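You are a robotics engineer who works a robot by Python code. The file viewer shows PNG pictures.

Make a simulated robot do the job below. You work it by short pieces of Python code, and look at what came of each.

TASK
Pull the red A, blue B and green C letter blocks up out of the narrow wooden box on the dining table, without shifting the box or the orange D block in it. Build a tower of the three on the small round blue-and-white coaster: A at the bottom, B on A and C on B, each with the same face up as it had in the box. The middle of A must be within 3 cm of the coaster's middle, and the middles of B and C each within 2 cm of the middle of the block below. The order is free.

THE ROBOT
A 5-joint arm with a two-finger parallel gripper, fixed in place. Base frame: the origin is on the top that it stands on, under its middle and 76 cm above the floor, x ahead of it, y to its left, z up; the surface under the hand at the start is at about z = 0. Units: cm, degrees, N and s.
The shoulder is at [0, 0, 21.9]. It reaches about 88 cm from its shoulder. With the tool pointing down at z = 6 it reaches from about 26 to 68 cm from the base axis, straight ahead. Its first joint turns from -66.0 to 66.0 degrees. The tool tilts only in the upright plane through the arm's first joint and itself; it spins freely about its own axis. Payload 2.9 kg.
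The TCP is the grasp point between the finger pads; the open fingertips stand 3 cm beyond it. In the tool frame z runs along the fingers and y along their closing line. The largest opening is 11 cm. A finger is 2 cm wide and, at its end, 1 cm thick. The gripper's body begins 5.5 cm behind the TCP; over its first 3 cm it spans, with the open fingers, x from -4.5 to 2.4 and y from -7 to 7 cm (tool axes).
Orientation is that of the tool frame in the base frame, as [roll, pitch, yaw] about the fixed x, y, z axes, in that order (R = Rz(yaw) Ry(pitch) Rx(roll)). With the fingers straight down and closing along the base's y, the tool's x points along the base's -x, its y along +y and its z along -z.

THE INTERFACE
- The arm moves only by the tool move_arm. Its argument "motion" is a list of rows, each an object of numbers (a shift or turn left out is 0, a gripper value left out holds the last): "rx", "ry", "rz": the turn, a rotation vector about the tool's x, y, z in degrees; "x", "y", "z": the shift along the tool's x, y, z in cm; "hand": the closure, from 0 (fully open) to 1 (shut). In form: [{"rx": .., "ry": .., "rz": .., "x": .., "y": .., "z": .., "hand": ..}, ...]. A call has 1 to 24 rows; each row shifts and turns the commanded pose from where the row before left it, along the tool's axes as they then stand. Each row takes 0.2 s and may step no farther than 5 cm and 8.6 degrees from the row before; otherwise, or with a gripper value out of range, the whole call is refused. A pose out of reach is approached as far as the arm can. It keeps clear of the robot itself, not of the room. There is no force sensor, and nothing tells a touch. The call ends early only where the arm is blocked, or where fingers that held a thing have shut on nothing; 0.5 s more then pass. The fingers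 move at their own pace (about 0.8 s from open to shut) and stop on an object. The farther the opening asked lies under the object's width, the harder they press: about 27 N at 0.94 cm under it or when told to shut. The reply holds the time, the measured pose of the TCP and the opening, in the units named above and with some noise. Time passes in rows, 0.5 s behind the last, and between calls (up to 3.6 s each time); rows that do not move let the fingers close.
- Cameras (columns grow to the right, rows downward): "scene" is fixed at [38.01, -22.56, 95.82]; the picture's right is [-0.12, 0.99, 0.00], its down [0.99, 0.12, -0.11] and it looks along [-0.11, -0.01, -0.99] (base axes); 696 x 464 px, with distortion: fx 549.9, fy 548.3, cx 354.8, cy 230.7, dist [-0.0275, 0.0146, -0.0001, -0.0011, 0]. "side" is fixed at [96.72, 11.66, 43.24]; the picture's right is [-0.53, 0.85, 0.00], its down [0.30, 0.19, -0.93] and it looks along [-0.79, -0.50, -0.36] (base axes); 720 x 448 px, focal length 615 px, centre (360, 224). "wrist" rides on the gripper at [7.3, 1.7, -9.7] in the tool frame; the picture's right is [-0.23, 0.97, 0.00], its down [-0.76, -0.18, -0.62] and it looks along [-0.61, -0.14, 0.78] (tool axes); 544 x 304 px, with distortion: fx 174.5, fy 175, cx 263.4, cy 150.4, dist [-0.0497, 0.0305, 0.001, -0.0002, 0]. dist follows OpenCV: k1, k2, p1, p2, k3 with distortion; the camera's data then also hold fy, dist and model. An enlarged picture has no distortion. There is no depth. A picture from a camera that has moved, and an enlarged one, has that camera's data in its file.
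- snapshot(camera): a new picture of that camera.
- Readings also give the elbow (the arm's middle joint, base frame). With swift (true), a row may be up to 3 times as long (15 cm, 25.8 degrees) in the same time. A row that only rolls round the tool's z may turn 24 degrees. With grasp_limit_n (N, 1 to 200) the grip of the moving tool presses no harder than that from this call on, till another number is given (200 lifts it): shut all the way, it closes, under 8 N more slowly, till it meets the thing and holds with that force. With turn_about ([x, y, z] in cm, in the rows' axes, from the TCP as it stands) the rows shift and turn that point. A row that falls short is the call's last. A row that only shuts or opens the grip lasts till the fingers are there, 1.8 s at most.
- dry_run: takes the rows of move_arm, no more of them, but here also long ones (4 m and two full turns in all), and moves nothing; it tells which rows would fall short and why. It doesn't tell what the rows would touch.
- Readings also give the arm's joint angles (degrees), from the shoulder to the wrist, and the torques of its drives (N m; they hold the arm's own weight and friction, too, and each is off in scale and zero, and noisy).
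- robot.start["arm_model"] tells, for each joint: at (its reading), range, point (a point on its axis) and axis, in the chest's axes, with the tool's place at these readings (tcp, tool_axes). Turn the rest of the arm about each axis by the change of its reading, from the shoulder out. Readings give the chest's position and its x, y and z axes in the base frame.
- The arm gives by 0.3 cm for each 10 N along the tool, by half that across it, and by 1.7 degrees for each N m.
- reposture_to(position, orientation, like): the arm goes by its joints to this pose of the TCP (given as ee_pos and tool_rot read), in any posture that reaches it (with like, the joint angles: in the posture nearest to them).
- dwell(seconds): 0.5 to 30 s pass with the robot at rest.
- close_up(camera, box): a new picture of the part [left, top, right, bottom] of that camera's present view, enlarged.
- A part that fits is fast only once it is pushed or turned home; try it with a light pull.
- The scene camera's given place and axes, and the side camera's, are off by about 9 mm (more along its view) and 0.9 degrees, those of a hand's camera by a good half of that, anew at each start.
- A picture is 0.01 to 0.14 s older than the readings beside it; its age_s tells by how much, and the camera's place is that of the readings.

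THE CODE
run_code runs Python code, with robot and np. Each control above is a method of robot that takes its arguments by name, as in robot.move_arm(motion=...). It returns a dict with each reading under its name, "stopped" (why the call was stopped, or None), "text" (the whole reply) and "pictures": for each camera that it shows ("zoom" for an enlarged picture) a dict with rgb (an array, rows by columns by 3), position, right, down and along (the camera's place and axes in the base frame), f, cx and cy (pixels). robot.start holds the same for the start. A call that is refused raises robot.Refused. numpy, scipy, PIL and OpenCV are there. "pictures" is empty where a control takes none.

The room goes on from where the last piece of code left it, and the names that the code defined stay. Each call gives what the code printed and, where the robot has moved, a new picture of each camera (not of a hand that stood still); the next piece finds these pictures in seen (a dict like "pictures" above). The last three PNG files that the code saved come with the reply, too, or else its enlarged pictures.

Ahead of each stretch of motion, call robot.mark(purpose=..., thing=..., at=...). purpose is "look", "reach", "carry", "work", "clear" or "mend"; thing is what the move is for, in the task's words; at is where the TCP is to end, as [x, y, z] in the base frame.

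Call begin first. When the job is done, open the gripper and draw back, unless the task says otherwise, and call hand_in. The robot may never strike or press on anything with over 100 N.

Request:
begin()

```text
The code runs in /workdir/runs/start0.
t: 0.0
ee_pos: [29.26, -36.88, 28.31]
tool_rot: [-179.9, 0.0, 180.0]
width: 10.99
joint angles: [51.5, 18.1, 0.0, 85.1, 0.0, 76.8, -51.6]
joint torques: [1.84, -9.0, 0.36, -4.95, 0.23, -0.15, 0.32]
elbow: [8.37, -10.42, 53.33]
chest position: [0.07, 0.02, 21.85]
chest axes: [[1.0, 0.0004, 0.0], [-0.0004, 1.0, 0.0], [0.0, 0.0, 1.0]]
at 0 s; pictures: scene, wrist, side
```

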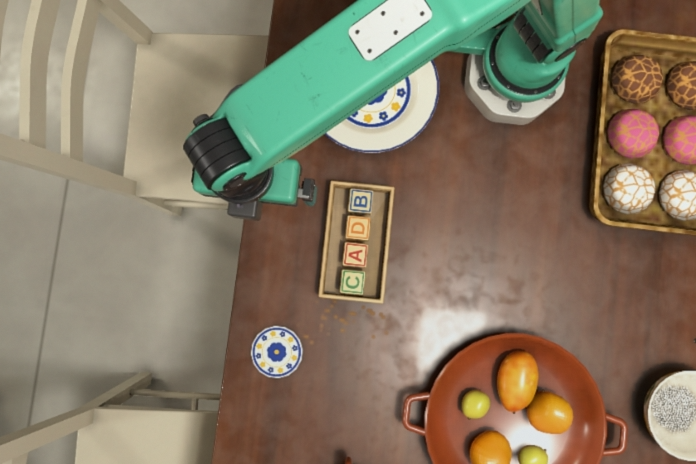

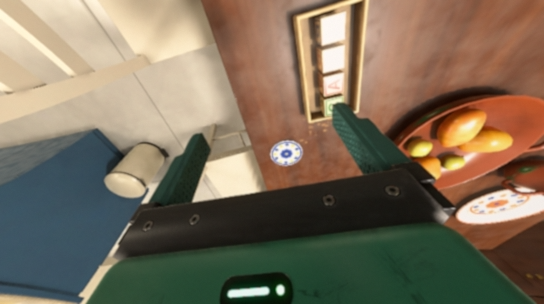

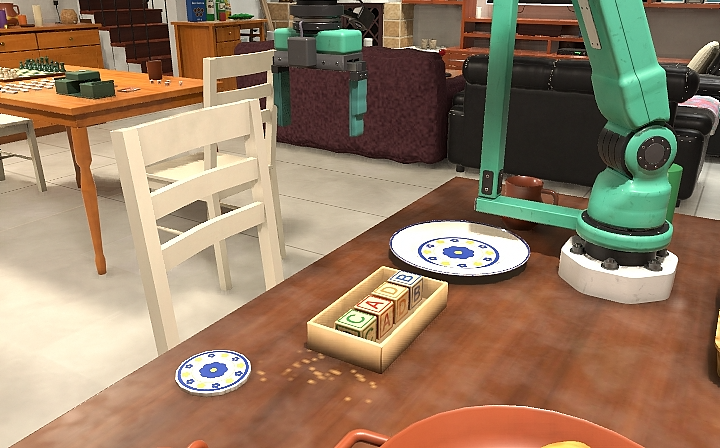

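```python
print(robot.start.keys())
print(robot.start['arm_model'])
for k,v in robot.start['pictures'].items():
    print(k,{a:b for a,b in v.items() if a!='rgb'})
z1=robot.close_up(camera='scene',box=[290,170,430,315])
z2=robot.close_up(camera='side',box=[290,250,470,385])
z3=robot.close_up(camera='wrist',box=[260,0,400,130])
for z in (z1,z2,z3):
    print(z['text']); p=z['pictures']['zoom']; print({a:b for a,b in p.items() if a!='rgb'},p['rgb'].shape)
```

```text
dict_keys(['stopped', 'text', 't', 'ee_pos', 'tool_rot', 'width', 'joint angles', 'joint torques', 'elbow', 'chest position', 'chest axes', 'pictures', 'arm_model'])
{'at': [51.54, 18.07, 0.0, 85.13, 0.0, 76.79, -51.56], 'range': [[-64.0, 64.0], [-84.0, 118.0], [0.0, 0.0], [2.0, 147.0], [0.0, 0.0], [-107.0, 124.0], [-172.0, 172.0]], 'point': [[0.0, 0.0, -11.9], [0.0, 0.0, 0.0], [1.97, -2.48, 9.7], [8.28, -10.43, 31.42], [15.28, -19.24, 31.77], [29.28, -36.87, 26.49], [29.28, -36.87, 19.89]], 'axis': [[0.0, 0.0, -1.0], [0.7831, 0.6219, 0.0], [0.0, 0.0, 0.0], [0.7831, 0.6219, 0.0], [0.0, 0.0, 0.0], [0.7831, 0.6219, 0.0], [0.0, 0.0, -1.0]], 'slides': [False, False, False, False, False, False, False], 'tcp': [29.28, -36.87, 6.39], 'tool_axes': [[-1.0, -0.0003, 0.0], [-0.0003, 1.0, 0.0], [0.0, 0.0, -1.0]]}
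scene {'position': array([ 38.01, -22.56,  95.82]), 'right': array([-0.1188,  0.9929,  0.    ]), 'down': array([ 0.9867,  0.118 , -0.1119]), 'along': array([-0.1111, -0.0133, -0.9937]), 'f': 549.9, 'cx': 354.8, 'cy': 230.7, 'fy': 548.3, 'dist': array([-0.0275,  0.0146, -0.0001, -0.0011,  0.    ]), 'model': 'radial', 'age_s': 0.029}
wrist {'position': array([ 22.1 , -35.14,  38.  ]), 'right': array([ 2.282e-01,  9.736e-01, -2.000e-04]), 'down': array([ 0.7616, -0.1783,  0.6229]), 'along': array([ 0.6065, -0.1424, -0.7822]), 'f': 174.5, 'cx': 263.4, 'cy': 150.4, 'fy': 175.0, 'dist': array([-0.0497,  0.0305,  0.001 , -0.0002,  0.    ]), 'model': 'radial', 'age_s': 0.043}
side {'position': array([96.72, 11.66, 43.24]), 'right': array([-0.5312,  0.8473,  0.    ]), 'down': array([ 0.3016,  0.1891, -0.9345]), 'along': array([-0.7918, -0.4964, -0.3559]), 'f': 615.4, 'cx': 360.0, 'cy': 224.0, 'age_s': 0.025}
3.16 times; it has an f, cx and cy of its own
{'position': array([ 38.01, -22.56,  95.82]), 'right': array([-0.1188,  0.9929,  0.    ]), 'down': array([ 0.9867,  0.118 , -0.1119]), 'along': array([-0.1111, -0.0133, -0.9937]), 'f': 1735.5, 'cx': 331.2, 'cy': 192.3, 'age_s': 0.029} (460, 696, 3)
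3.32 times; it has an f, cx and cy of its own
{'position': array([96.72, 11.66, 43.24]), 'right': array([-0.5312,  0.8473,  0.    ]), 'down': array([ 0.3016,  0.1891, -0.9345]), 'along': array([-0.7918, -0.4964, -0.3559]), 'f': 2042.3, 'cx': 293.6, 'cy': -86.3, 'age_s': 0.025} (448, 720, 3)
2.31 times; it has an f, cx and cy of its own
{'position': array([ 22.1 , -35.14,  38.  ]), 'right': array([ 2.282e-01,  9.736e-01, -2.000e-04]), 'down': array([ 0.7616, -0.1783,  0.6229]), 'along': array([ 0.6065, -0.1424, -0.7822]), 'f': 402.6, 'cx': 114.9, 'cy': 354.0, 'age_s': 0.043} (307, 544, 3)
at 0 s; pictures: 002_zoom.png, 003_zoom.png, 004_zoom.png
```

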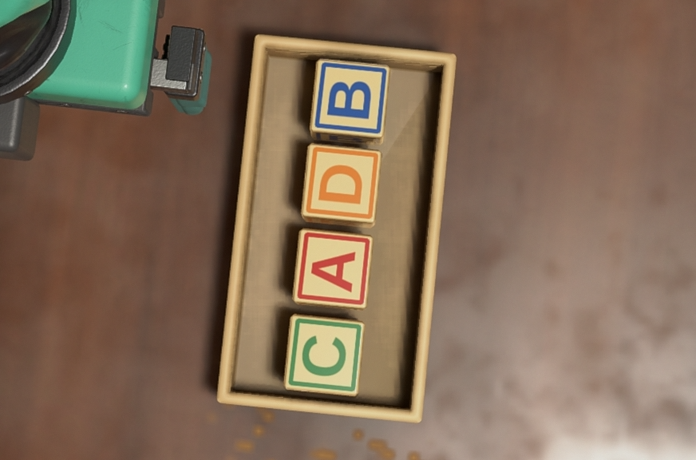

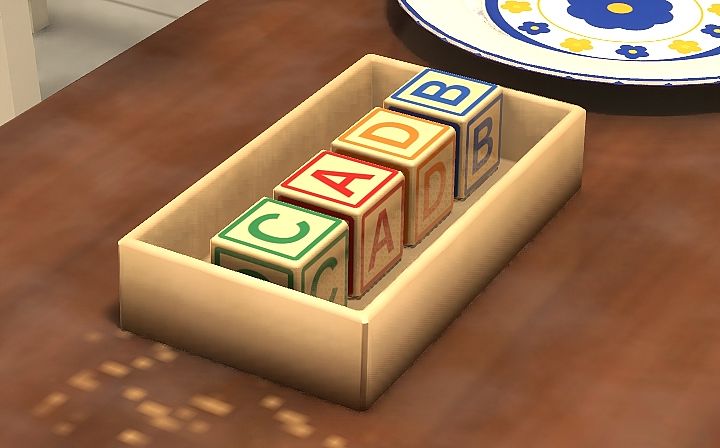

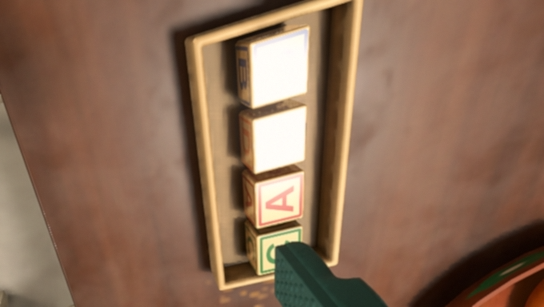

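```python
import cv2
from PIL import Image
from scipy.spatial.transform import Rotation as Rot
def ray(p,u,v):
    fy=p.get('fy',p['f'])
    if 'dist' in p:
        K=np.array([[p['f'],0,p['cx']],[0,fy,p['cy']],[0,0,1]])
        x,y=cv2.undistortPoints(np.array([[[u,v]]],float),K,np.array(p['dist'],float))[0,0]
    else:
        x,y=(u-p['cx'])/p['f'],(v-p['cy'])/fy
    d=np.array(p['along'])+x*np.array(p['right'])+y*np.array(p['down'])
    return np.array(p['position'],float),d/np.linalg.norm(d)
def onz(p,u,v,z):
    o,d=ray(p,u,v); return o+d*(z-o[2])/d[2]
def tri(*obs):
    A=np.zeros((3,3));b=np.zeros(3);rs=[]
    for p,u,v in obs:
        o,d=ray(p,u,v);M=np.eye(3)-np.outer(d,d);A+=M;b+=M@o;rs.append((o,M))
    X=np.linalg.solve(A,b)
    return X.round(2),[round(float(np.linalg.norm(M@(X-o))),2) for o,M in rs]
def proj(p,X):
    X=np.atleast_2d(X)-np.array(p['position'])
    c=np.stack([X@p['right'],X@p['down'],X@p['along']],1)
    K=np.array([[p['f'],0,p['cx']],[0,p.get('fy',p['f']),p['cy']],[0,0,1]])
    return cv2.projectPoints(c,np.zeros(3),np.zeros(3),K,np.array(p.get('dist',np.zeros(5)),float))[0][:,0]
S,D,W=[z['pictures']['zoom'] for z in (z1,z2,z3)]
pts={'B':((350,99),(443,91),(281,66)),'D':((342,184),(394,133),(279,136)),'A':((333,268),(340,181),(279,199)),'C':((324,355),(279,229),None),
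'rim far -y':((256,35),(370,54),(187,37)),'rim far +y':((456,54),(586,107),None),'rim near -y':((218,403),(118,241),(221,289)),'rim near +y':((421,422),(367,319),(337,264))}
for k,(a,b,c) in pts.items():
    print(k,tri((S,*a),(D,*b)), tri((S,*a),(W,*c)) if c else None, tri((S,*a),(D,*b),(W,*c)) if c else None, onz(S,*a,4.3).round(2))
z4=robot.close_up(camera='scene',box=[225,315,335,390])
z5=robot.close_up(camera='side',box=[155,335,275,410])
z6=robot.close_up(camera='scene',box=[440,20,600,140])
```

```text
B (array([ 23.39, -24.72,   3.93]), [1.53, 1.53]) (array([ 24.64, -24.51,   8.14]), [1.74, 1.74]) (array([ 24.89, -24.49,   5.  ]), [2.35, 1.14, 1.41]) [ 22.68 -23.38   4.3 ]
D (array([ 28.01, -24.59,   3.86]), [1.54, 1.54]) (array([ 28.77, -24.47,   7.99]), [1.62, 1.62]) (array([ 29.3 , -24.45,   4.9 ]), [2.27, 1.14, 1.32]) [ 27.27 -23.27   4.3 ]
A (array([ 32.53, -24.54,   3.63]), [1.55, 1.55]) (array([ 32.95, -24.49,   8.47]), [1.59, 1.59]) (array([ 33.84, -24.37,   4.88]), [2.34, 1.17, 1.4]) [ 31.76 -23.21   4.3 ]
C (array([ 37.2 , -24.47,   3.67]), [1.57, 1.57]) None None [ 36.36 -23.14   4.3 ]
rim far -y (array([ 20.4 , -30.17,   3.19]), [1.52, 1.52]) (array([ 22.  , -29.83,   9.12]), [1.82, 1.82]) (array([ 21.9 , -30.03,   4.11]), [2.41, 0.97, 1.56]) [ 19.83 -28.8    4.3 ]
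rim far +y (array([ 20.08, -19.33,   3.23]), [1.51, 1.51]) None None [ 19.58 -18.03   4.3 ]
rim near -y (array([ 40.47, -29.75,   3.06]), [1.62, 1.62]) (array([ 39.86, -29.23,   8.39]), [1.21, 1.21]) (array([ 41.47, -29.47,   4.36]), [2.26, 1.33, 1.19]) [ 39.5  -28.35   4.3 ]
rim near +y (array([ 40.02, -18.93,   3.  ]), [1.53, 1.53]) (array([ 40.12, -19.16,   7.  ]), [1.62, 1.62]) (array([ 41.18, -18.91,   4.27]), [2.31, 1.14, 1.4]) [ 39.22 -17.69   4.3 ]
at 0 s; pictures: 005_zoom.png, 006_zoom.png, 007_zoom.png
```

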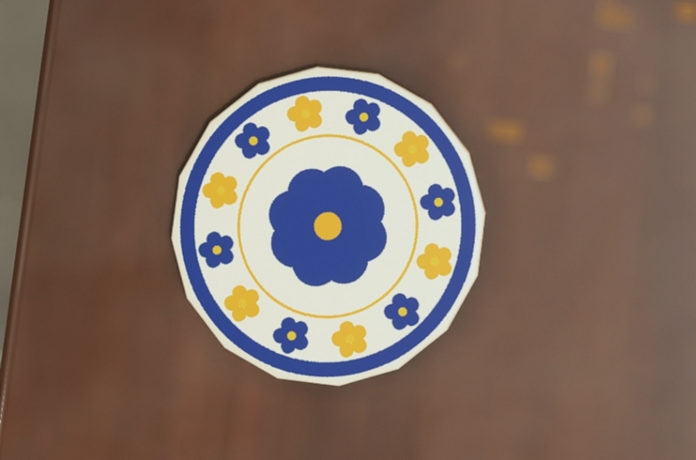

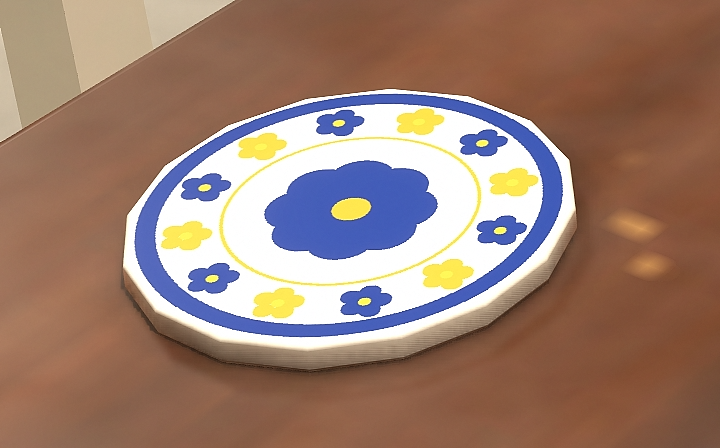

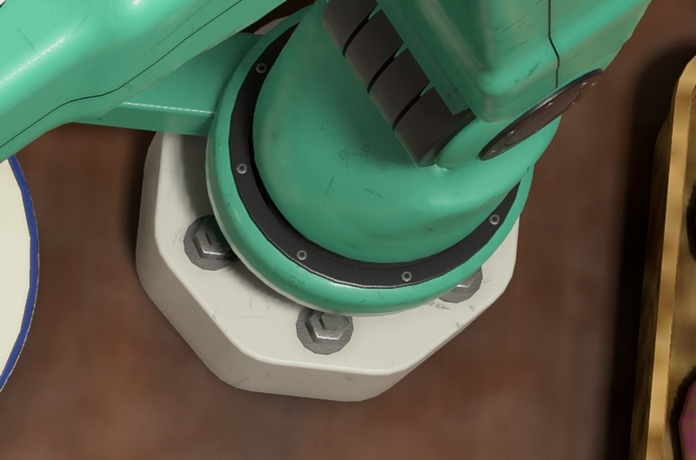

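```python
z7=robot.close_up(camera='side',box=[545,190,695,310])
z8=robot.close_up(camera='side',box=[240,15,400,145])
z9=robot.close_up(camera='scene',box=[175,105,335,230])
```

```text
at 0 s; pictures: 008_zoom.png, 009_zoom.png, 010_zoom.png
```

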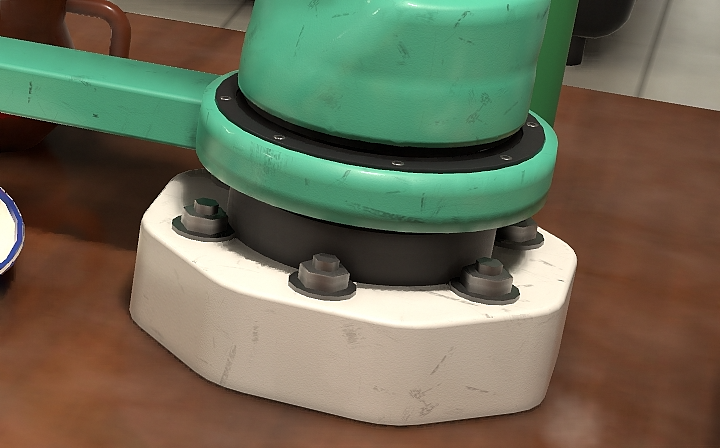

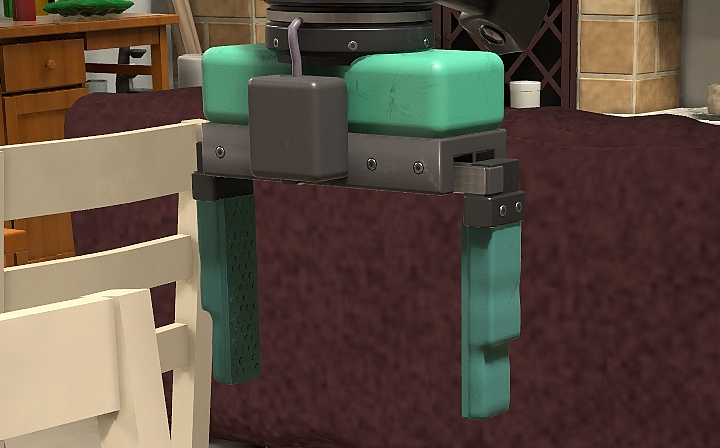

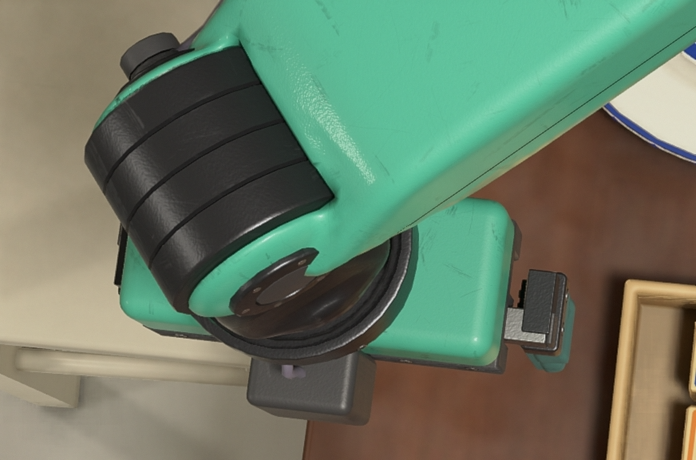

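```python
from scipy.optimize import least_squares
Z={i:z['pictures']['zoom'] for i,z in enumerate([z1,z2,z3,z4,z5,z6,z7,z8,z9],1)}
tcp0=np.array(robot.start['ee_pos'])
for nm,X in {'+y front':tcp0+[1,5.5,-3],'+y back':tcp0+[-1,5.5,-3],'+y front out':tcp0+[1,6.5,-3],'+y back out':tcp0+[-1,6.5,-3],'-y front':tcp0+[1,-5.5,-3],'-y back':tcp0+[-1,-5.5,-3]}.items():
    print(nm,proj(Z[8],X).round(),proj(Z[9],X).round(),proj(robot.start['pictures']['wrist'],X).round(1))
def crop(p,box,s,name):
    im=Image.fromarray(p['rgb']).crop(box); im=im.resize((im.width*s,im.height*s),Image.BICUBIC); im.save(name)
Z[10]=robot.close_up(camera='wrist',box=[170,90,370,190])['pictures']['zoom']
Z[11]=robot.close_up(camera='scene',box=[300,172,416,249])['pictures']['zoom']
Z[12]=robot.close_up(camera='scene',box=[300,232,416,309])['pictures']['zoom']
```

```text
+y front [[467. 419.]] [[492. 439.]] [[330.1 121.9]]
+y back [[495. 409.]] [[499. 384.]] [[330.   99.2]]
+y front out [[489. 422.]] [[520. 443.]] [[342.4 119.5]]
+y back out [[517. 412.]] [[527. 387.]] [[343.5  96.4]]
-y front [[239. 386.]] [[184. 403.]] [[206.8 146. ]]
-y back [[269. 378.]] [[192. 347.]] [[196.9 127.7]]
at 0 s; pictures: 011_zoom.png, 012_zoom.png, 013_zoom.png
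```

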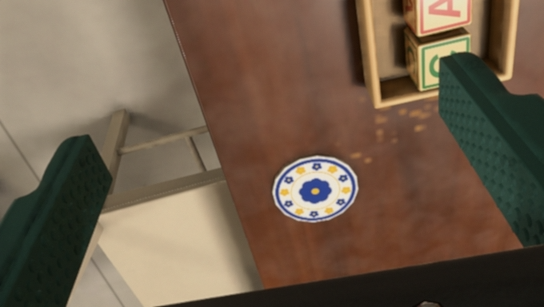

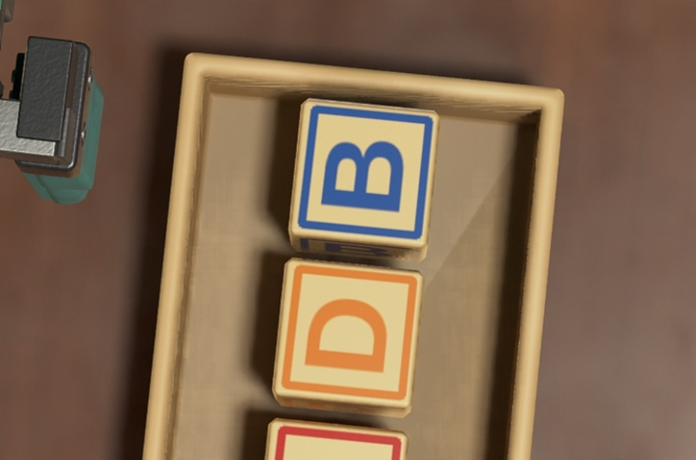

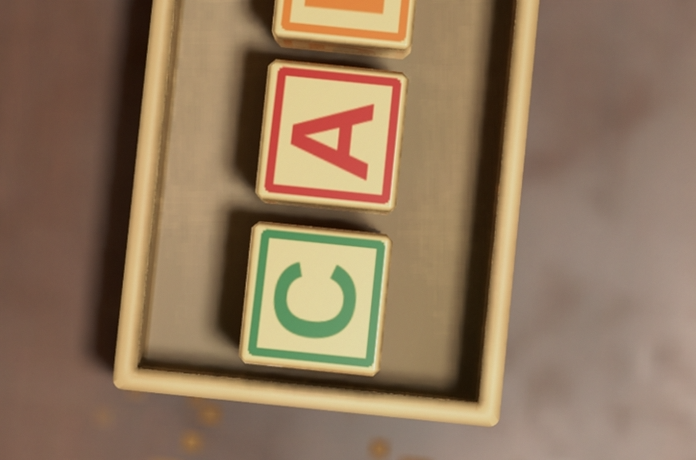

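```python
Z[13]=robot.close_up(camera='side',box=[320,265,440,340])['pictures']['zoom']
crop(Z[13],(60,200,420,448),3,'a.png')
crop(Z[13],(280,10,640,240),3,'b.png')
crop(Z[3],(170,0,390,307),3,'c.png')
```

```text
at 0 s; pictures: a.png, b.png, c.png
```

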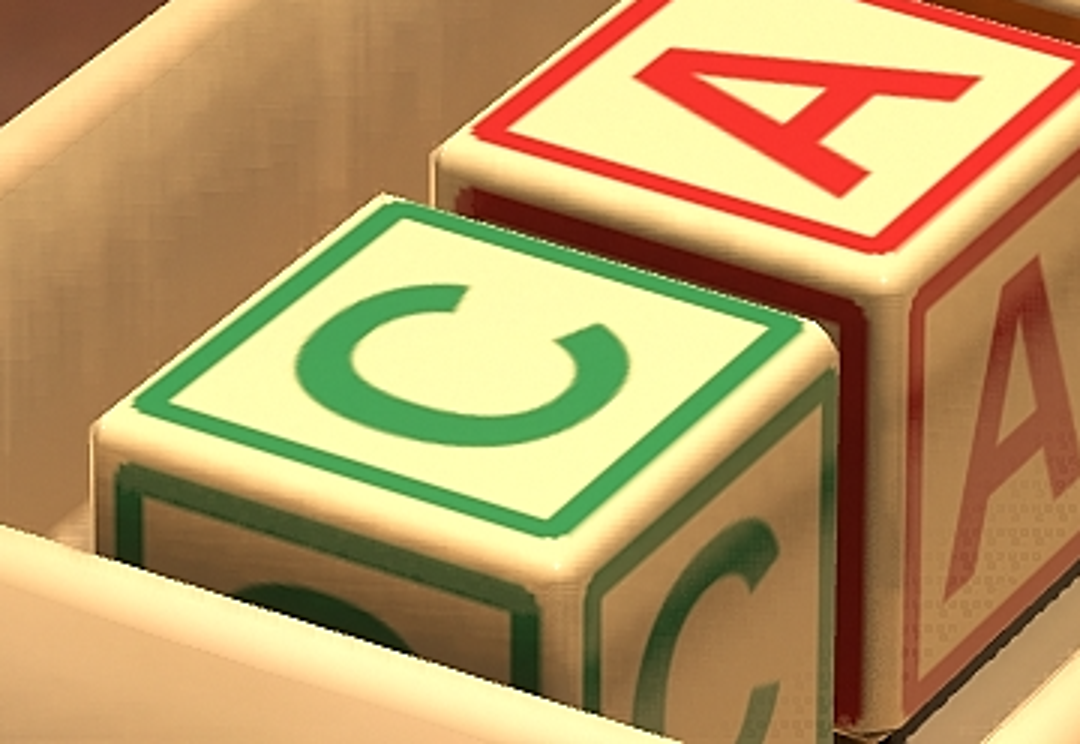

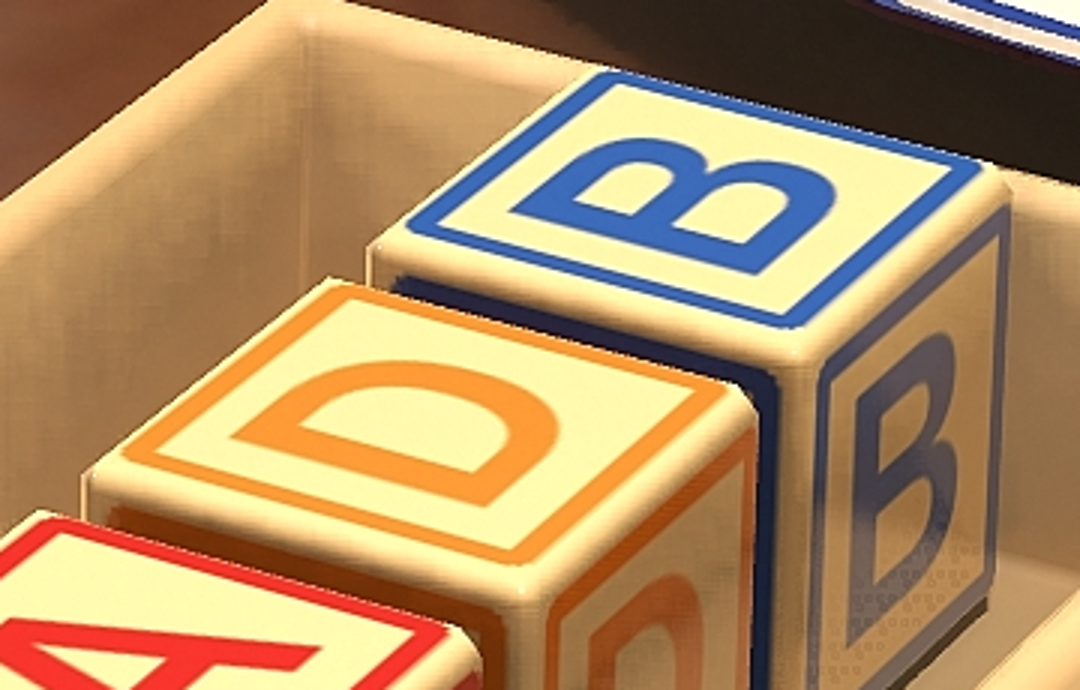

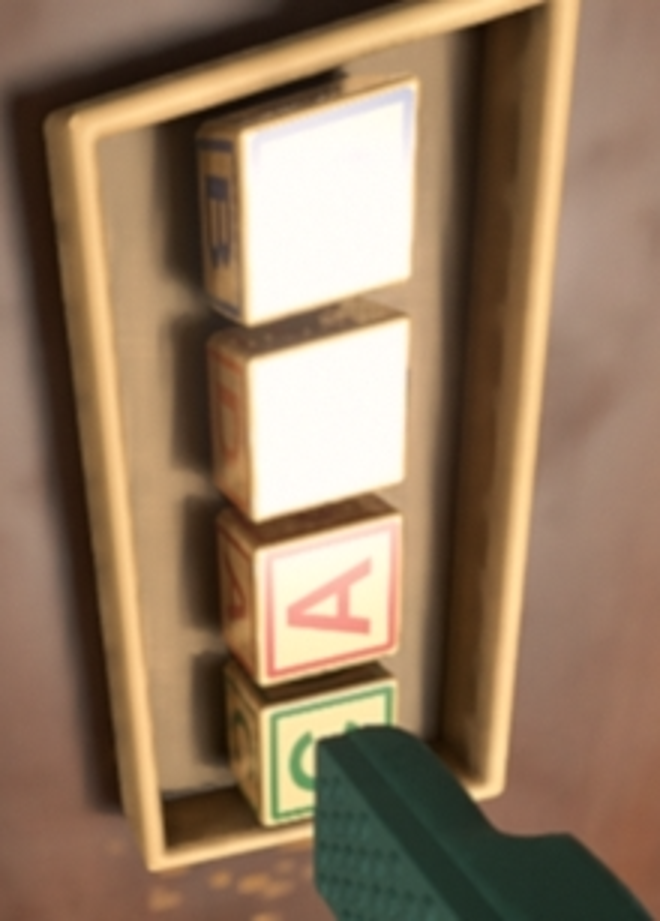

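```python
def cr(pts,off,s=3): return [None if p is None else ((p[0]+.5)/s-.5+off[0],(p[1]+.5)/s-.5+off[1]) for p in pts]
a_=lambda *p:cr(p,(60,200)); b_=lambda *p:cr(p,(280,10)); c_=lambda *p:cr(p,(170,0))
def corr(p,d):
    # d: 3 shift (cm) + 3 rot (deg) in the camera's own axes
    M=np.stack([p['right'],p['down'],p['along']],1)
    M2=M@Rot.from_rotvec(d[3:],degrees=True).as_matrix()
    q=dict(p); q['position']=np.array(p['position'])+M@d[:3]; q['right'],q['down'],q['along']=M2.T
    return q
init=dict(scene=np.zeros(6),side=np.zeros(6),wrist=np.zeros(6),
 A=[34,-25,0],B=[25,-25,0],C=[38,-25,0],D=[29,-25,0],top=[4.5],hi=[1.5],
 box=[31,-25,0,20,10.7,4],co=[50,-35,0.7,3,0],ring=[7,9,19],bolt=[7,6,0],hw=[1.6])
keys=list(init); sizes=[len(init[k]) for k in keys]
def unpack(x):
    o={};i=0
    for k,n in zip(keys,sizes): o[k]=x[i:i+n]; i+=n
    return o
def rect(cx,cy,yaw,hx,hy,z):
    c,s=np.cos(np.radians(yaw)),np.sin(np.radians(yaw))
    return np.array([[cx+c*a*hx-s*b*hy,cy+s*a*hx+c*b*hy,z] for a,b in((-1,-1),(-1,1),(1,1),(1,-1))])
def circ(cx,cy,r,z,angs): 
    a=np.radians(angs); return np.stack([cx+r*np.cos(a),cy+r*np.sin(a),z+0*a],1)
blk=lambda k,h='hi':(lambda P:rect(*P[k],P[h][0],P[h][0],P['top'][0]))
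rim=lambda P:rect(*P['box'][:3],P['box'][3]/2,P['box'][4]/2,P['box'][5])
bot=lambda P:rect(*P['box'][:3],P['box'][3]/2,P['box'][4]/2,0.05)
coa=lambda P:np.vstack([P['co'][:3],circ(*P['co'][:2],P['co'][3],P['co'][2],P['co'][4]+168-60*np.arange(6))])
OBS=[('scene',Z[11],blk('B'),[(318,114),(424,125),(414,231),(307,220)],1),
('scene',Z[11],blk('D'),[(302,273),(408,284),(397,391),(290,379)],1),
('scene',Z[12],blk('A'),[(284,76),(392,87),(381,194),(273,182)],1),
('scene',Z[12],blk('C'),[(269,237),(376,249),(364,357),(257,345)],1),
('side',Z[13],blk('C'),a_((407,219),(770,330),(545,520),(168,402)),1),
('side',Z[13],blk('A'),b_((68,532),(416,634))+a_((872,237),(506,129)),1),
('side',Z[13],blk('D'),b_((353,299),(692,394),(510,549),(157,452)),1),
('side',Z[13],blk('B'),b_((621,85),(949,172),(786,315),(439,224)),1),
('wrist',Z[3],blk('A','hw'),c_((268,558),(391,524),(387,647),(273,674)),1.5),
('wrist',Z[3],blk('C','hw'),c_((273,715),(387,689),None,(278,815)),1.5),
('scene',Z[1],rim,[(256,35),(456,54),(421,422),(218,403)],2),
('side',Z[2],rim,[(370,54),(586,107),(367,319),(118,241)],3),
('wrist',Z[3],rim,[(187,37),None,(337,264),(220,290)],2.5),
('side',Z[2],bot,[None,(581,186),(365,410),(120,330)],3),
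('scene',Z[4],coa,[(328,226),(364,117),(438,202),(403,312),(291,336),(217,250),(253,141)],1),
('side',Z[5],coa,[(351,209),(482,143),(500,231),(365,302),(212,278),(205,188),(339,123)],1),
('wrist',Z[10],coa,[(315,191)]+[None]*6,1),
('scene',Z[6],lambda P:circ(0,0,P['ring'][0],P['ring'][1],P['ring'][2]+45*np.arange(-3,2)),[(261,68),(241,168),(302,255),(406,276),(495,219)],1.5),
('side',Z[7],lambda P:circ(0,0,P['ring'][0],P['ring'][1],P['ring'][2]+45*np.arange(-2,3)),[(225,98),(280,137),(398,162),(506,158),(532,124)],1.5),
('scene',Z[6],lambda P:circ(0,0,P['bolt'][0],P['bolt'][1],P['bolt'][2]+60*np.arange(-1,1)),[(209,238),(331,325)],3),
('side',Z[7],lambda P:circ(0,0,P['bolt'][0],P['bolt'][1],P['bolt'][2]+60*np.arange(-1,2)),[(206,202),(325,258),(489,262)],3),
('side',Z[8],lambda P:tcp0+np.array([[1,5.5,-3],[1,-5.5,-3],[-1,-5.5,-3]]),[(462,418),(232,385),(261,378)],3),
('scene',Z[9],lambda P:tcp0+np.array([[1,6,-3]]),[(547,372)],6),
]
def resid(x,verbose=False):
    P=unpack(x); r=[]
    for cam,p,fn,uv,sg in OBS:
        pr=proj(corr(p,P[cam]),fn(P))
        e=np.array([pr[i]-np.array(u) for i,u in enumerate(uv) if u is not None])
        if verbose: print(cam,e.round(1).tolist())
        r+=list(e.ravel()/sg)
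    for cam,s in(('scene',1),('side',1),('wrist',.55)):
        r+=list(P[cam]/(s*np.array([.7,.7,1.2,.8,.8,.8])))
    return np.array(r)
def fit(x0,verbose=True):
    sol=least_squares(resid,x0,loss='soft_l1',f_scale=2)
    if verbose: resid(sol.x,True)
    sd=unpack(np.sqrt(np.diag(np.linalg.pinv(sol.jac.T@sol.jac))))
    P=unpack(sol.x)
    for k in keys: print(k,P[k].round(2),'+-',sd[k].round(2))
    return sol.x,P
xs,P=fit(np.concatenate([np.array(init[k],float) for k in keys]))
```

```text
scene [[-0.1, 0.2], [0.4, -0.0], [-0.4, -0.2], [-0.2, -0.1]]
scene [[-0.5, -0.2], [0.4, 0.3], [-0.1, -0.1], [-0.2, 0.3]]
scene [[1.1, -1.0], [0.3, -0.2], [-0.5, 0.3], [0.0, 0.4]]
scene [[-0.2, -0.1], [0.4, 0.1], [0.4, 0.5], [-0.6, 0.2]]
side [[-0.6, -0.2], [-0.3, 0.1], [-0.2, -0.2], [1.8, -0.6]]
side [[-2.1, 0.3], [-0.3, 0.3], [-0.3, 0.0], [1.5, 0.0]]
side [[-0.5, 0.1], [1.0, -0.5], [-0.4, 0.4], [0.5, -0.1]]
side [[-1.0, 0.1], [1.2, -0.5], [-0.9, 0.3], [1.0, 0.6]]
wrist [[-0.3, -0.6], [0.4, 0.5], [0.3, -1.1], [-1.0, -1.0]]
wrist [[-0.0, 0.4], [0.3, 0.5], [-1.0, -0.2]]
scene [[-0.2, -0.4], [-1.0, -0.5], [-0.1, -0.2], [0.1, -1.2]]
side [[-2.2, -1.5], [0.2, 0.1], [-0.4, 2.1], [-0.1, 0.2]]
wrist [[4.1, 0.6], [1.0, 0.5], [-0.3, 0.7]]
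side [[0.4, -0.2], [-0.2, 2.6], [0.6, -1.7]]
scene [[-0.3, 0.1], [-0.3, 0.1], [0.5, 0.3], [-0.4, -0.2], [0.5, -0.2], [-0.2, 0.0], [0.2, -0.1]]
side [[0.2, -0.0], [0.2, 0.3], [0.3, -0.4], [-0.5, -0.4], [0.1, 0.7], [-0.2, -0.3], [-0.1, 0.2]]
wrist [[-0.2, 0.2]]
scene [[-0.2, 0.4], [0.2, 0.8], [-0.6, 0.1], [0.5, 0.1], [-0.6, 0.1]]
side [[0.6, -0.4], [-0.5, -0.2], [-0.2, 0.7], [-0.2, -1.0], [0.5, 0.0]]
scene [[5.2, -3.2], [0.0, -2.9]]
side [[-3.1, -0.2], [-0.1, 1.3], [3.5, 1.8]]
side [[-3.3, 0.2], [0.5, 0.1], [1.5, -1.5]]
scene [[-1.7, -1.8]]
scene [-0.53  0.67 -1.3  -1.52 -0.61  0.22] +- [0.44 0.39 0.15 0.27 0.28 0.2 ]
side [-0.21 -0.27 -1.1  -0.3   0.39 -0.08] +- [0.34 0.18 0.23 0.11 0.21 0.13]
wrist [ 0.08 -0.2  -0.5   0.14 -0.19  0.33] +- [0.26 0.26 0.21 0.32 0.34 0.34]
A [ 35.12 -24.33   0.34] +- [0.12 0.13 0.35]
B [ 25.94 -24.46   0.72] +- [0.11 0.1  0.36]
C [ 39.72 -24.25   0.23] +- [0.12 0.14 0.33]
D [ 30.53 -24.4    0.44] +- [0.12 0.11 0.34]
top [4.59] +- [0.07]
hi [1.53] +- [0.]
box [ 32.85 -24.38   1.08  19.9   10.86   3.93] +- [0.13 0.13 0.27 0.09 0.07 0.1 ]
co [ 53.36 -35.99   0.6    3.23   0.73] +- [0.17 0.2  0.08 0.01 0.24]
ring [ 5.97 10.2  17.26] +- [0.02 0.11 0.35]
bolt [ 6.56  5.9  -1.51] +- [0.09 0.14 0.7 ]
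hw [1.6] +- [0.04]
at 0 s; pictures: none, as the robot has not moved
```

```python
def Rdown(yaw): return Rot.from_euler('xyz',[180,0,180+yaw],degrees=True)
cmd={'p':np.array([29.27,-36.875,28.28]),'R':Rdown(0),'h':0.0}
def bez(ctrl,n=200):
    c=np.array(ctrl,float); t=np.linspace(0,1,n)[:,None,None]; c=np.repeat(c[None],n,0)
    while c.shape[1]>1: c=(1-t)*c[:,:-1]+t*c[:,1:]
    return c[:,0]
def sample(path,n,prof='cos'):
    path=np.array(path); s=np.r_[0,np.cumsum(np.linalg.norm(np.diff(path,axis=0),axis=1))]
    t=np.arange(1,n+1)/n
    u=(1-np.cos(np.pi*t))/2 if prof=='cos' else 10*t**3-15*t**4+6*t**5
    return np.stack([np.interp(u*s[-1],s,path[:,i]) for i in range(3)],1)
def rows_for(pts,yaws,hands):
    n=len(pts); yaws=np.broadcast_to(yaws,n); hands=np.broadcast_to(hands,n)
    p,R=cmd['p'].copy(),cmd['R']; rows=[]
    for q,y,h in zip(pts,yaws,hands):
        R2=Rdown(y); d=R.inv().apply(q-p); rv=(R.inv()*R2).as_rotvec(degrees=True)
        rows.append(dict(x=float(d[0]),y=float(d[1]),z=float(d[2]),rx=float(rv[0]),ry=float(rv[1]),rz=float(rv[2]),hand=float(h)))
        p,R=np.array(q,float),R2
    return rows,dict(p=p,R=R,h=float(hands[-1]))
def go(pts,yaws,hands,**kw):
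    rows,new=rows_for(pts,yaws,hands)
    r=robot.move_arm(motion=rows,**kw); cmd.update(new)
    print('aim',new['p'].round(2),'got',r['ee_pos'],r['tool_rot'],'w',r['width'],'stop',r['stopped'],'t',r['t'],'tq',r['joint torques'])
    return r
HO=1-5.8/11
tgt=np.array([35.12,-24.33,9.5])
pts=sample(bez([cmd['p'],[33.5,-27.5,25],[tgt[0],tgt[1],19],tgt]),10)
hs=np.minimum(1,np.arange(1,11)/6)*HO
print(robot.dry_run(motion=rows_for(pts,np.linspace(0.04,.4,10),hs)[0])['text'])
print(robot.dry_run(motion=rows_for(np.array([[53.4,-36,22],[53.4,-36,4.5],[26,-24.5,12],[26,-24.5,4.5]]),.4,HO)[0])['text'])
robot.mark(purpose='reach',thing='red A block',at=[35.12,-24.33,4.6])
r=go(pts,np.linspace(0.04,.4,10),hs)
r1=r
Z[14]=robot.close_up(camera='side',box=[300,220,460,345])['pictures']['zoom']
Z[15]=robot.close_up(camera='wrist',box=[170,40,370,190])['pictures']['zoom']
```

```text
every row is in reach
every row is in reach
aim [ 35.12 -24.33   9.5 ] got [35.11, -24.24, 9.48] [180.0, 0.0, -179.5] w 5.75 stop None t 2.5 tq [2.0, -8.53, 0.32, -3.81, 0.24, -0.22, 0.29]
at 3 s; pictures: scene, wrist, side, 018_zoom.png, 019_zoom.png
```

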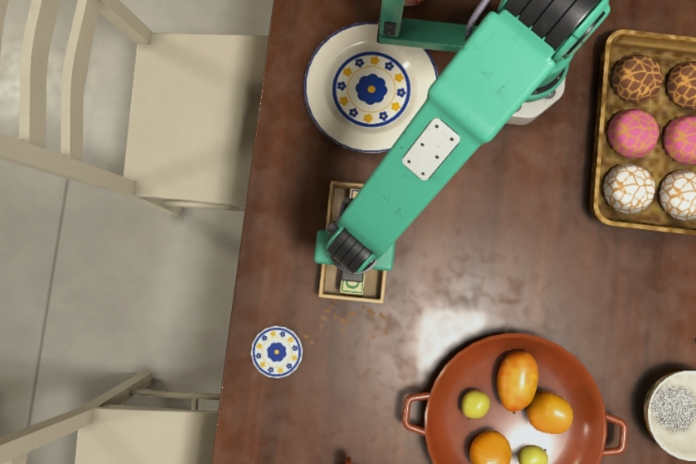

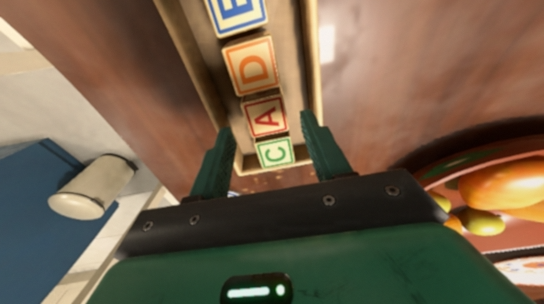

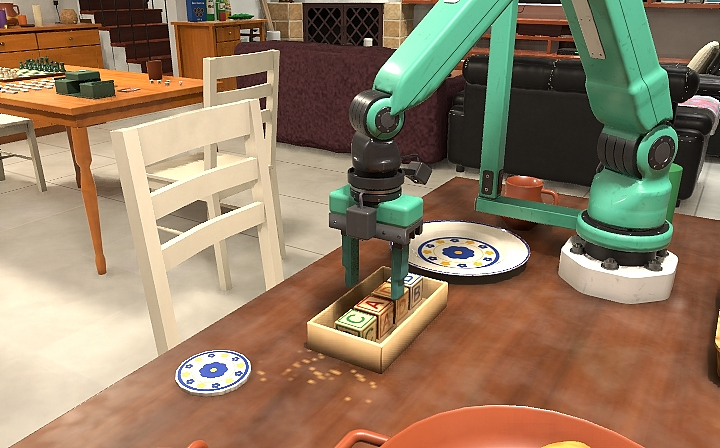

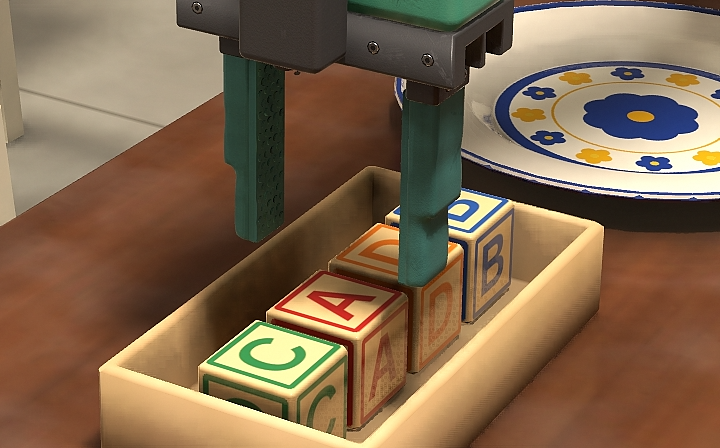

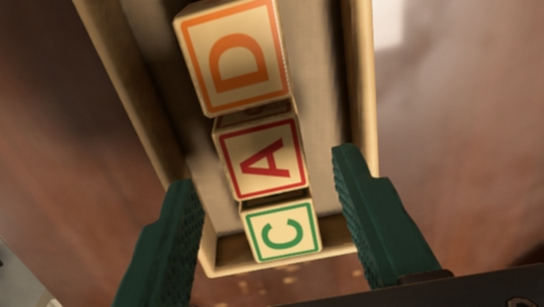

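```python
from PIL import ImageDraw
def tips(r):
    p=np.array(r['ee_pos']);R=Rot.from_euler('xyz',r['tool_rot'],degrees=True);w=r['width']/2
    return [p+R.apply([[-1,s*w,3],[1,s*w,3],[1,s*(w+1),3],[-1,s*(w+1),3]]) for s in(1,-1)]
def overlay(p,cam,polys,name,s=2):
    im=Image.fromarray(p['rgb']); im=im.resize((im.width*s,im.height*s),Image.BICUBIC); d=ImageDraw.Draw(im)
    for X in polys:
        uv=(proj(corr(p,P[cam]),X)+.5)*s-.5; d.line([tuple(u) for u in uv]+[tuple(uv[0])],fill=(0,255,255),width=1)
    im.save(name)
polys=[blk(k)(P) for k in 'ABCD']+[rim(P)]+tips(r1)
overlay(Z[14],'side',polys,'a.png'); overlay(Z[15],'wrist',polys,'b.png')
```

```text
at 3 s; pictures: a.png, b.png
```

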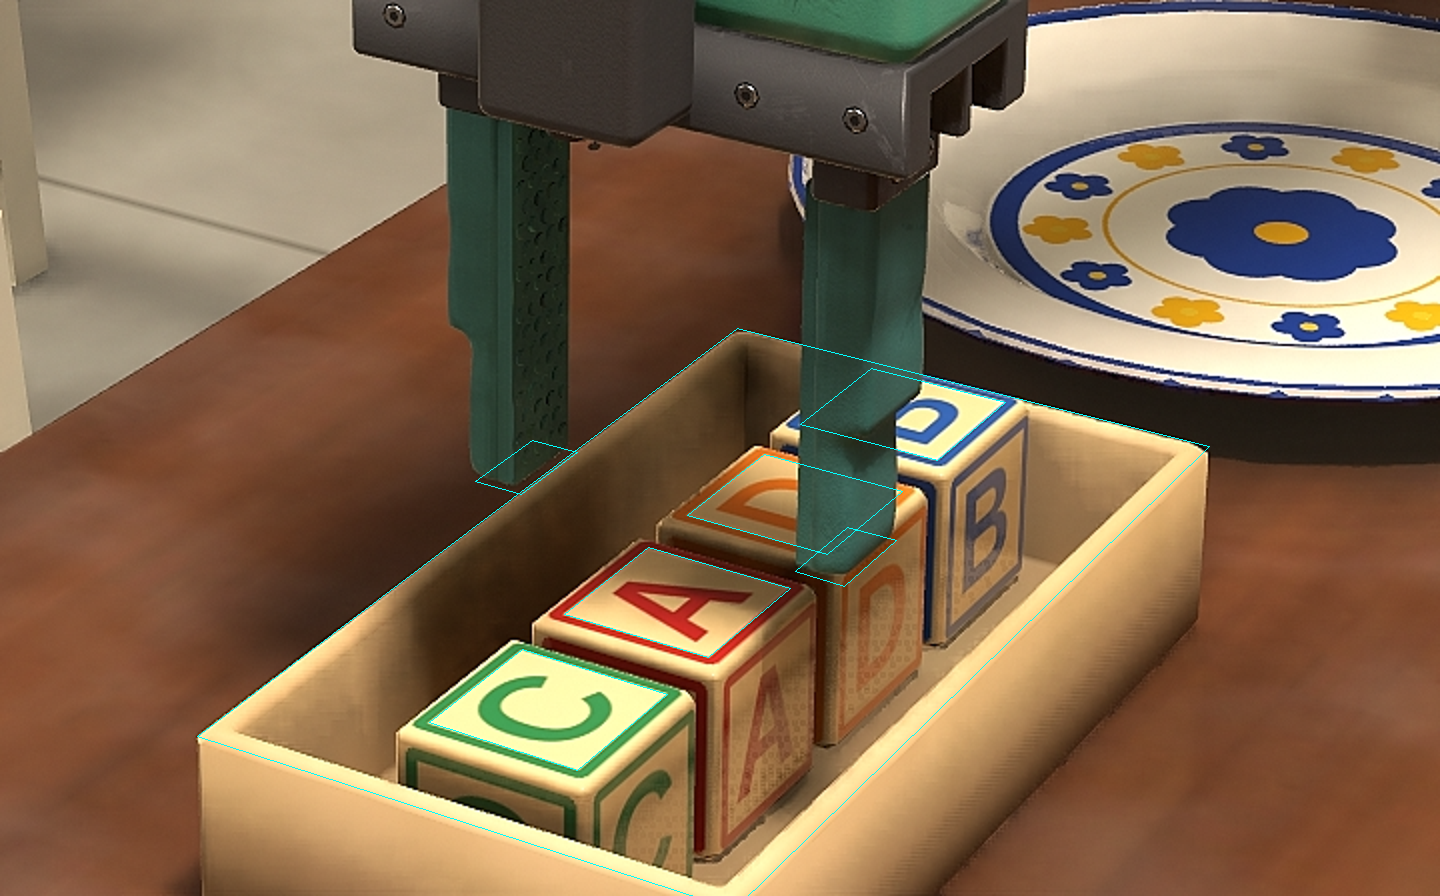

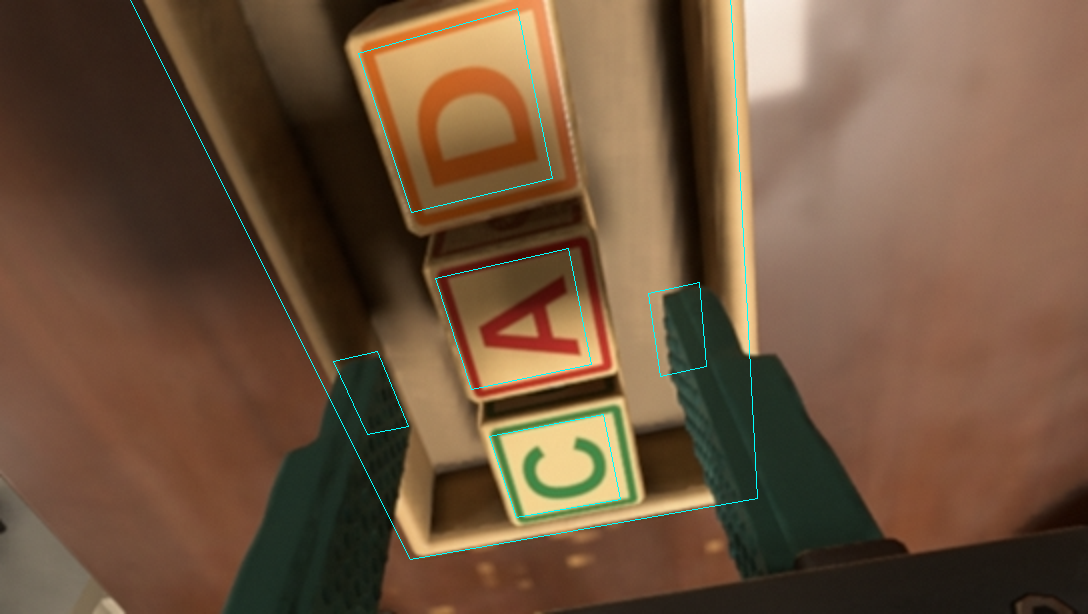

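```python
ZG=4.6
g=np.array([35.12,-24.36,ZG])
pts=np.vstack([sample([cmd['p'],g],5),g,g])
r=go(pts,.4,[HO]*6+[1.0],grasp_limit_n=20)
r2=r
Z[16]=robot.close_up(camera='side',box=[290,250,470,385])['pictures']['zoom']
Z[17]=robot.close_up(camera='wrist',box=[170,40,370,190])['pictures']['zoom']
```

```text
aim [ 35.12 -24.36   4.6 ] got [35.1, -24.31, 4.5] [180.0, 0.0, -179.5] w 3.95 stop None t 5.4 tq [1.97, -9.43, 0.38, -3.42, 0.21, -0.17, 0.3]
at 5 s; pictures: scene, wrist, side, 022_zoom.png, 023_zoom.png
```

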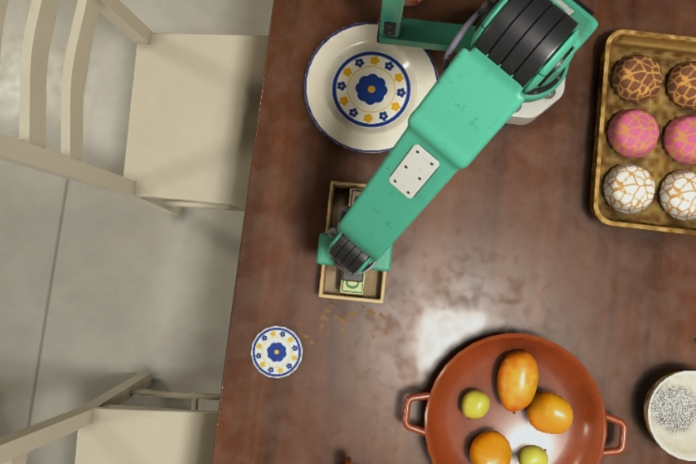

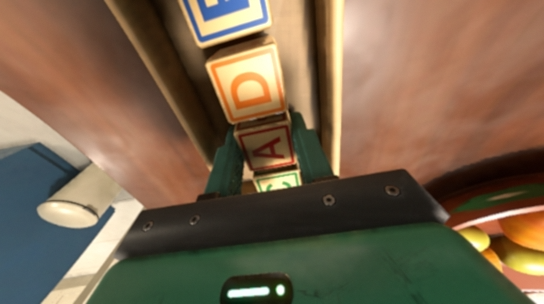

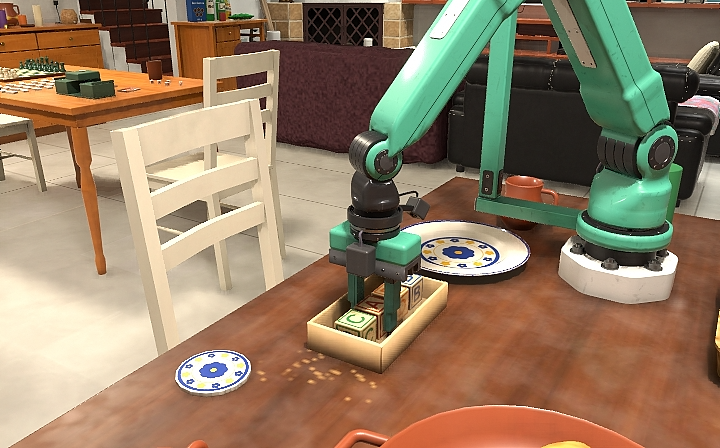

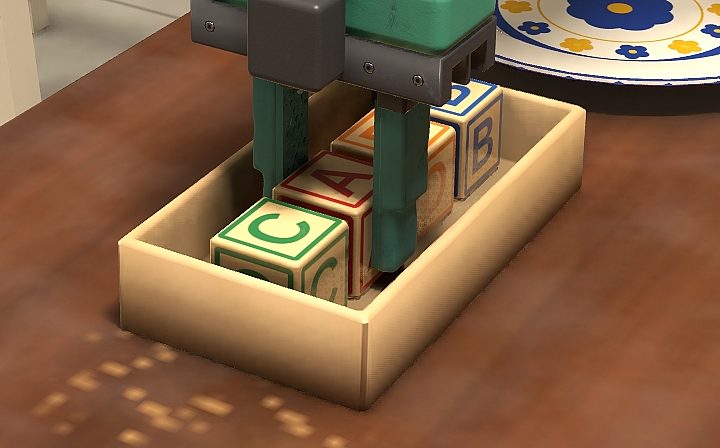

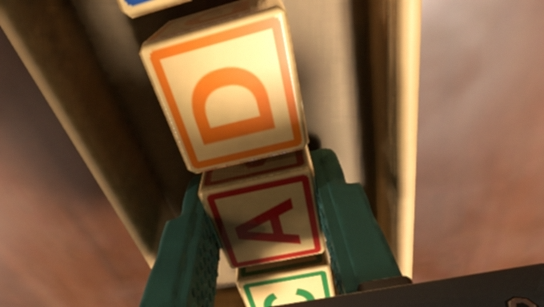

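```python
def timed(path,vfun,acc=40.):
    # time a path under a speed limit vfun(point) and an acceleration limit; samples each 0.2 s
    path=np.array(path); s=np.r_[0,np.cumsum(np.linalg.norm(np.diff(path,axis=0),axis=1))]
    ss=np.linspace(0,s[-1],800); pp=np.stack([np.interp(ss,s,path[:,i]) for i in range(3)],1); ds=ss[1]
    v=np.array([vfun(a,s[-1]-a) for a in ss],float); v[0]=v[-1]=0
    for i in range(1,len(v)): v[i]=min(v[i],np.sqrt(v[i-1]**2+2*acc*ds))
    for i in range(len(v)-2,-1,-1): v[i]=min(v[i],np.sqrt(v[i+1]**2+2*acc*ds))
    t=np.r_[0,np.cumsum(2*ds/(v[1:]+v[:-1]))]; n=int(np.ceil(t[-1]/.2))
    tt=np.arange(1,n+1)/n*t[-1]
    return np.stack([np.interp(tt,t,pp[:,i]) for i in range(3)],1)
def arch(a,za,b,zb,zca,zcb):
    a=np.array(a,float);b=np.array(b,float)
    return np.vstack([a,bez([[*a[:2],za],[*a[:2],zca],[*b[:2],zcb],[*b[:2],zb]]),b])
CO=np.array([53.36,-36.0])
pl=np.r_[CO,4.65]
pts=timed(arch(cmd['p'],10.0,pl,6.5,15,14),lambda a,b: 7 if a<5 else (3 if b<1 else 20))
print(len(pts));print(pts.round(1))
robot.mark(purpose='carry',thing='red A block',at=pl.tolist())
r=go(pts,.4,1.0); r3=r
Z[18]=robot.close_up(camera='side',box=[140,300,300,405])['pictures']['zoom']
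Z[19]=robot.close_up(camera='wrist',box=[170,40,370,190])['pictures']['zoom']
Z[20]=robot.close_up(camera='side',box=[290,250,470,385])['pictures']['zoom']
```

```text
15
[[ 35.1 -24.4   5.3]
 [ 35.1 -24.4   6.6]
 [ 35.1 -24.4   7.9]
 [ 35.1 -24.4   9.2]
 [ 35.3 -24.5  10.8]
 [ 37.4 -25.8  12.4]
 [ 40.5 -27.8  13. ]
 [ 43.6 -29.8  13. ]
 [ 46.8 -31.8  12.5]
 [ 49.8 -33.7  11.3]
 [ 52.3 -35.3   9.3]
 [ 53.3 -36.    7. ]
 [ 53.4 -36.    5.7]
 [ 53.4 -36.    5.1]
 [ 53.4 -36.    4.6]]
aim [ 53.36 -36.     4.65] got [53.41, -35.96, 4.73] [180.0, 0.0, -179.5] w 3.95 stop None t 8.9 tq [1.91, -14.13, 0.31, -4.77, 0.23, -0.23, 0.31]
at 9 s; pictures: scene, wrist, side, 026_zoom.png, 027_zoom.png, 028_zoom.png
```

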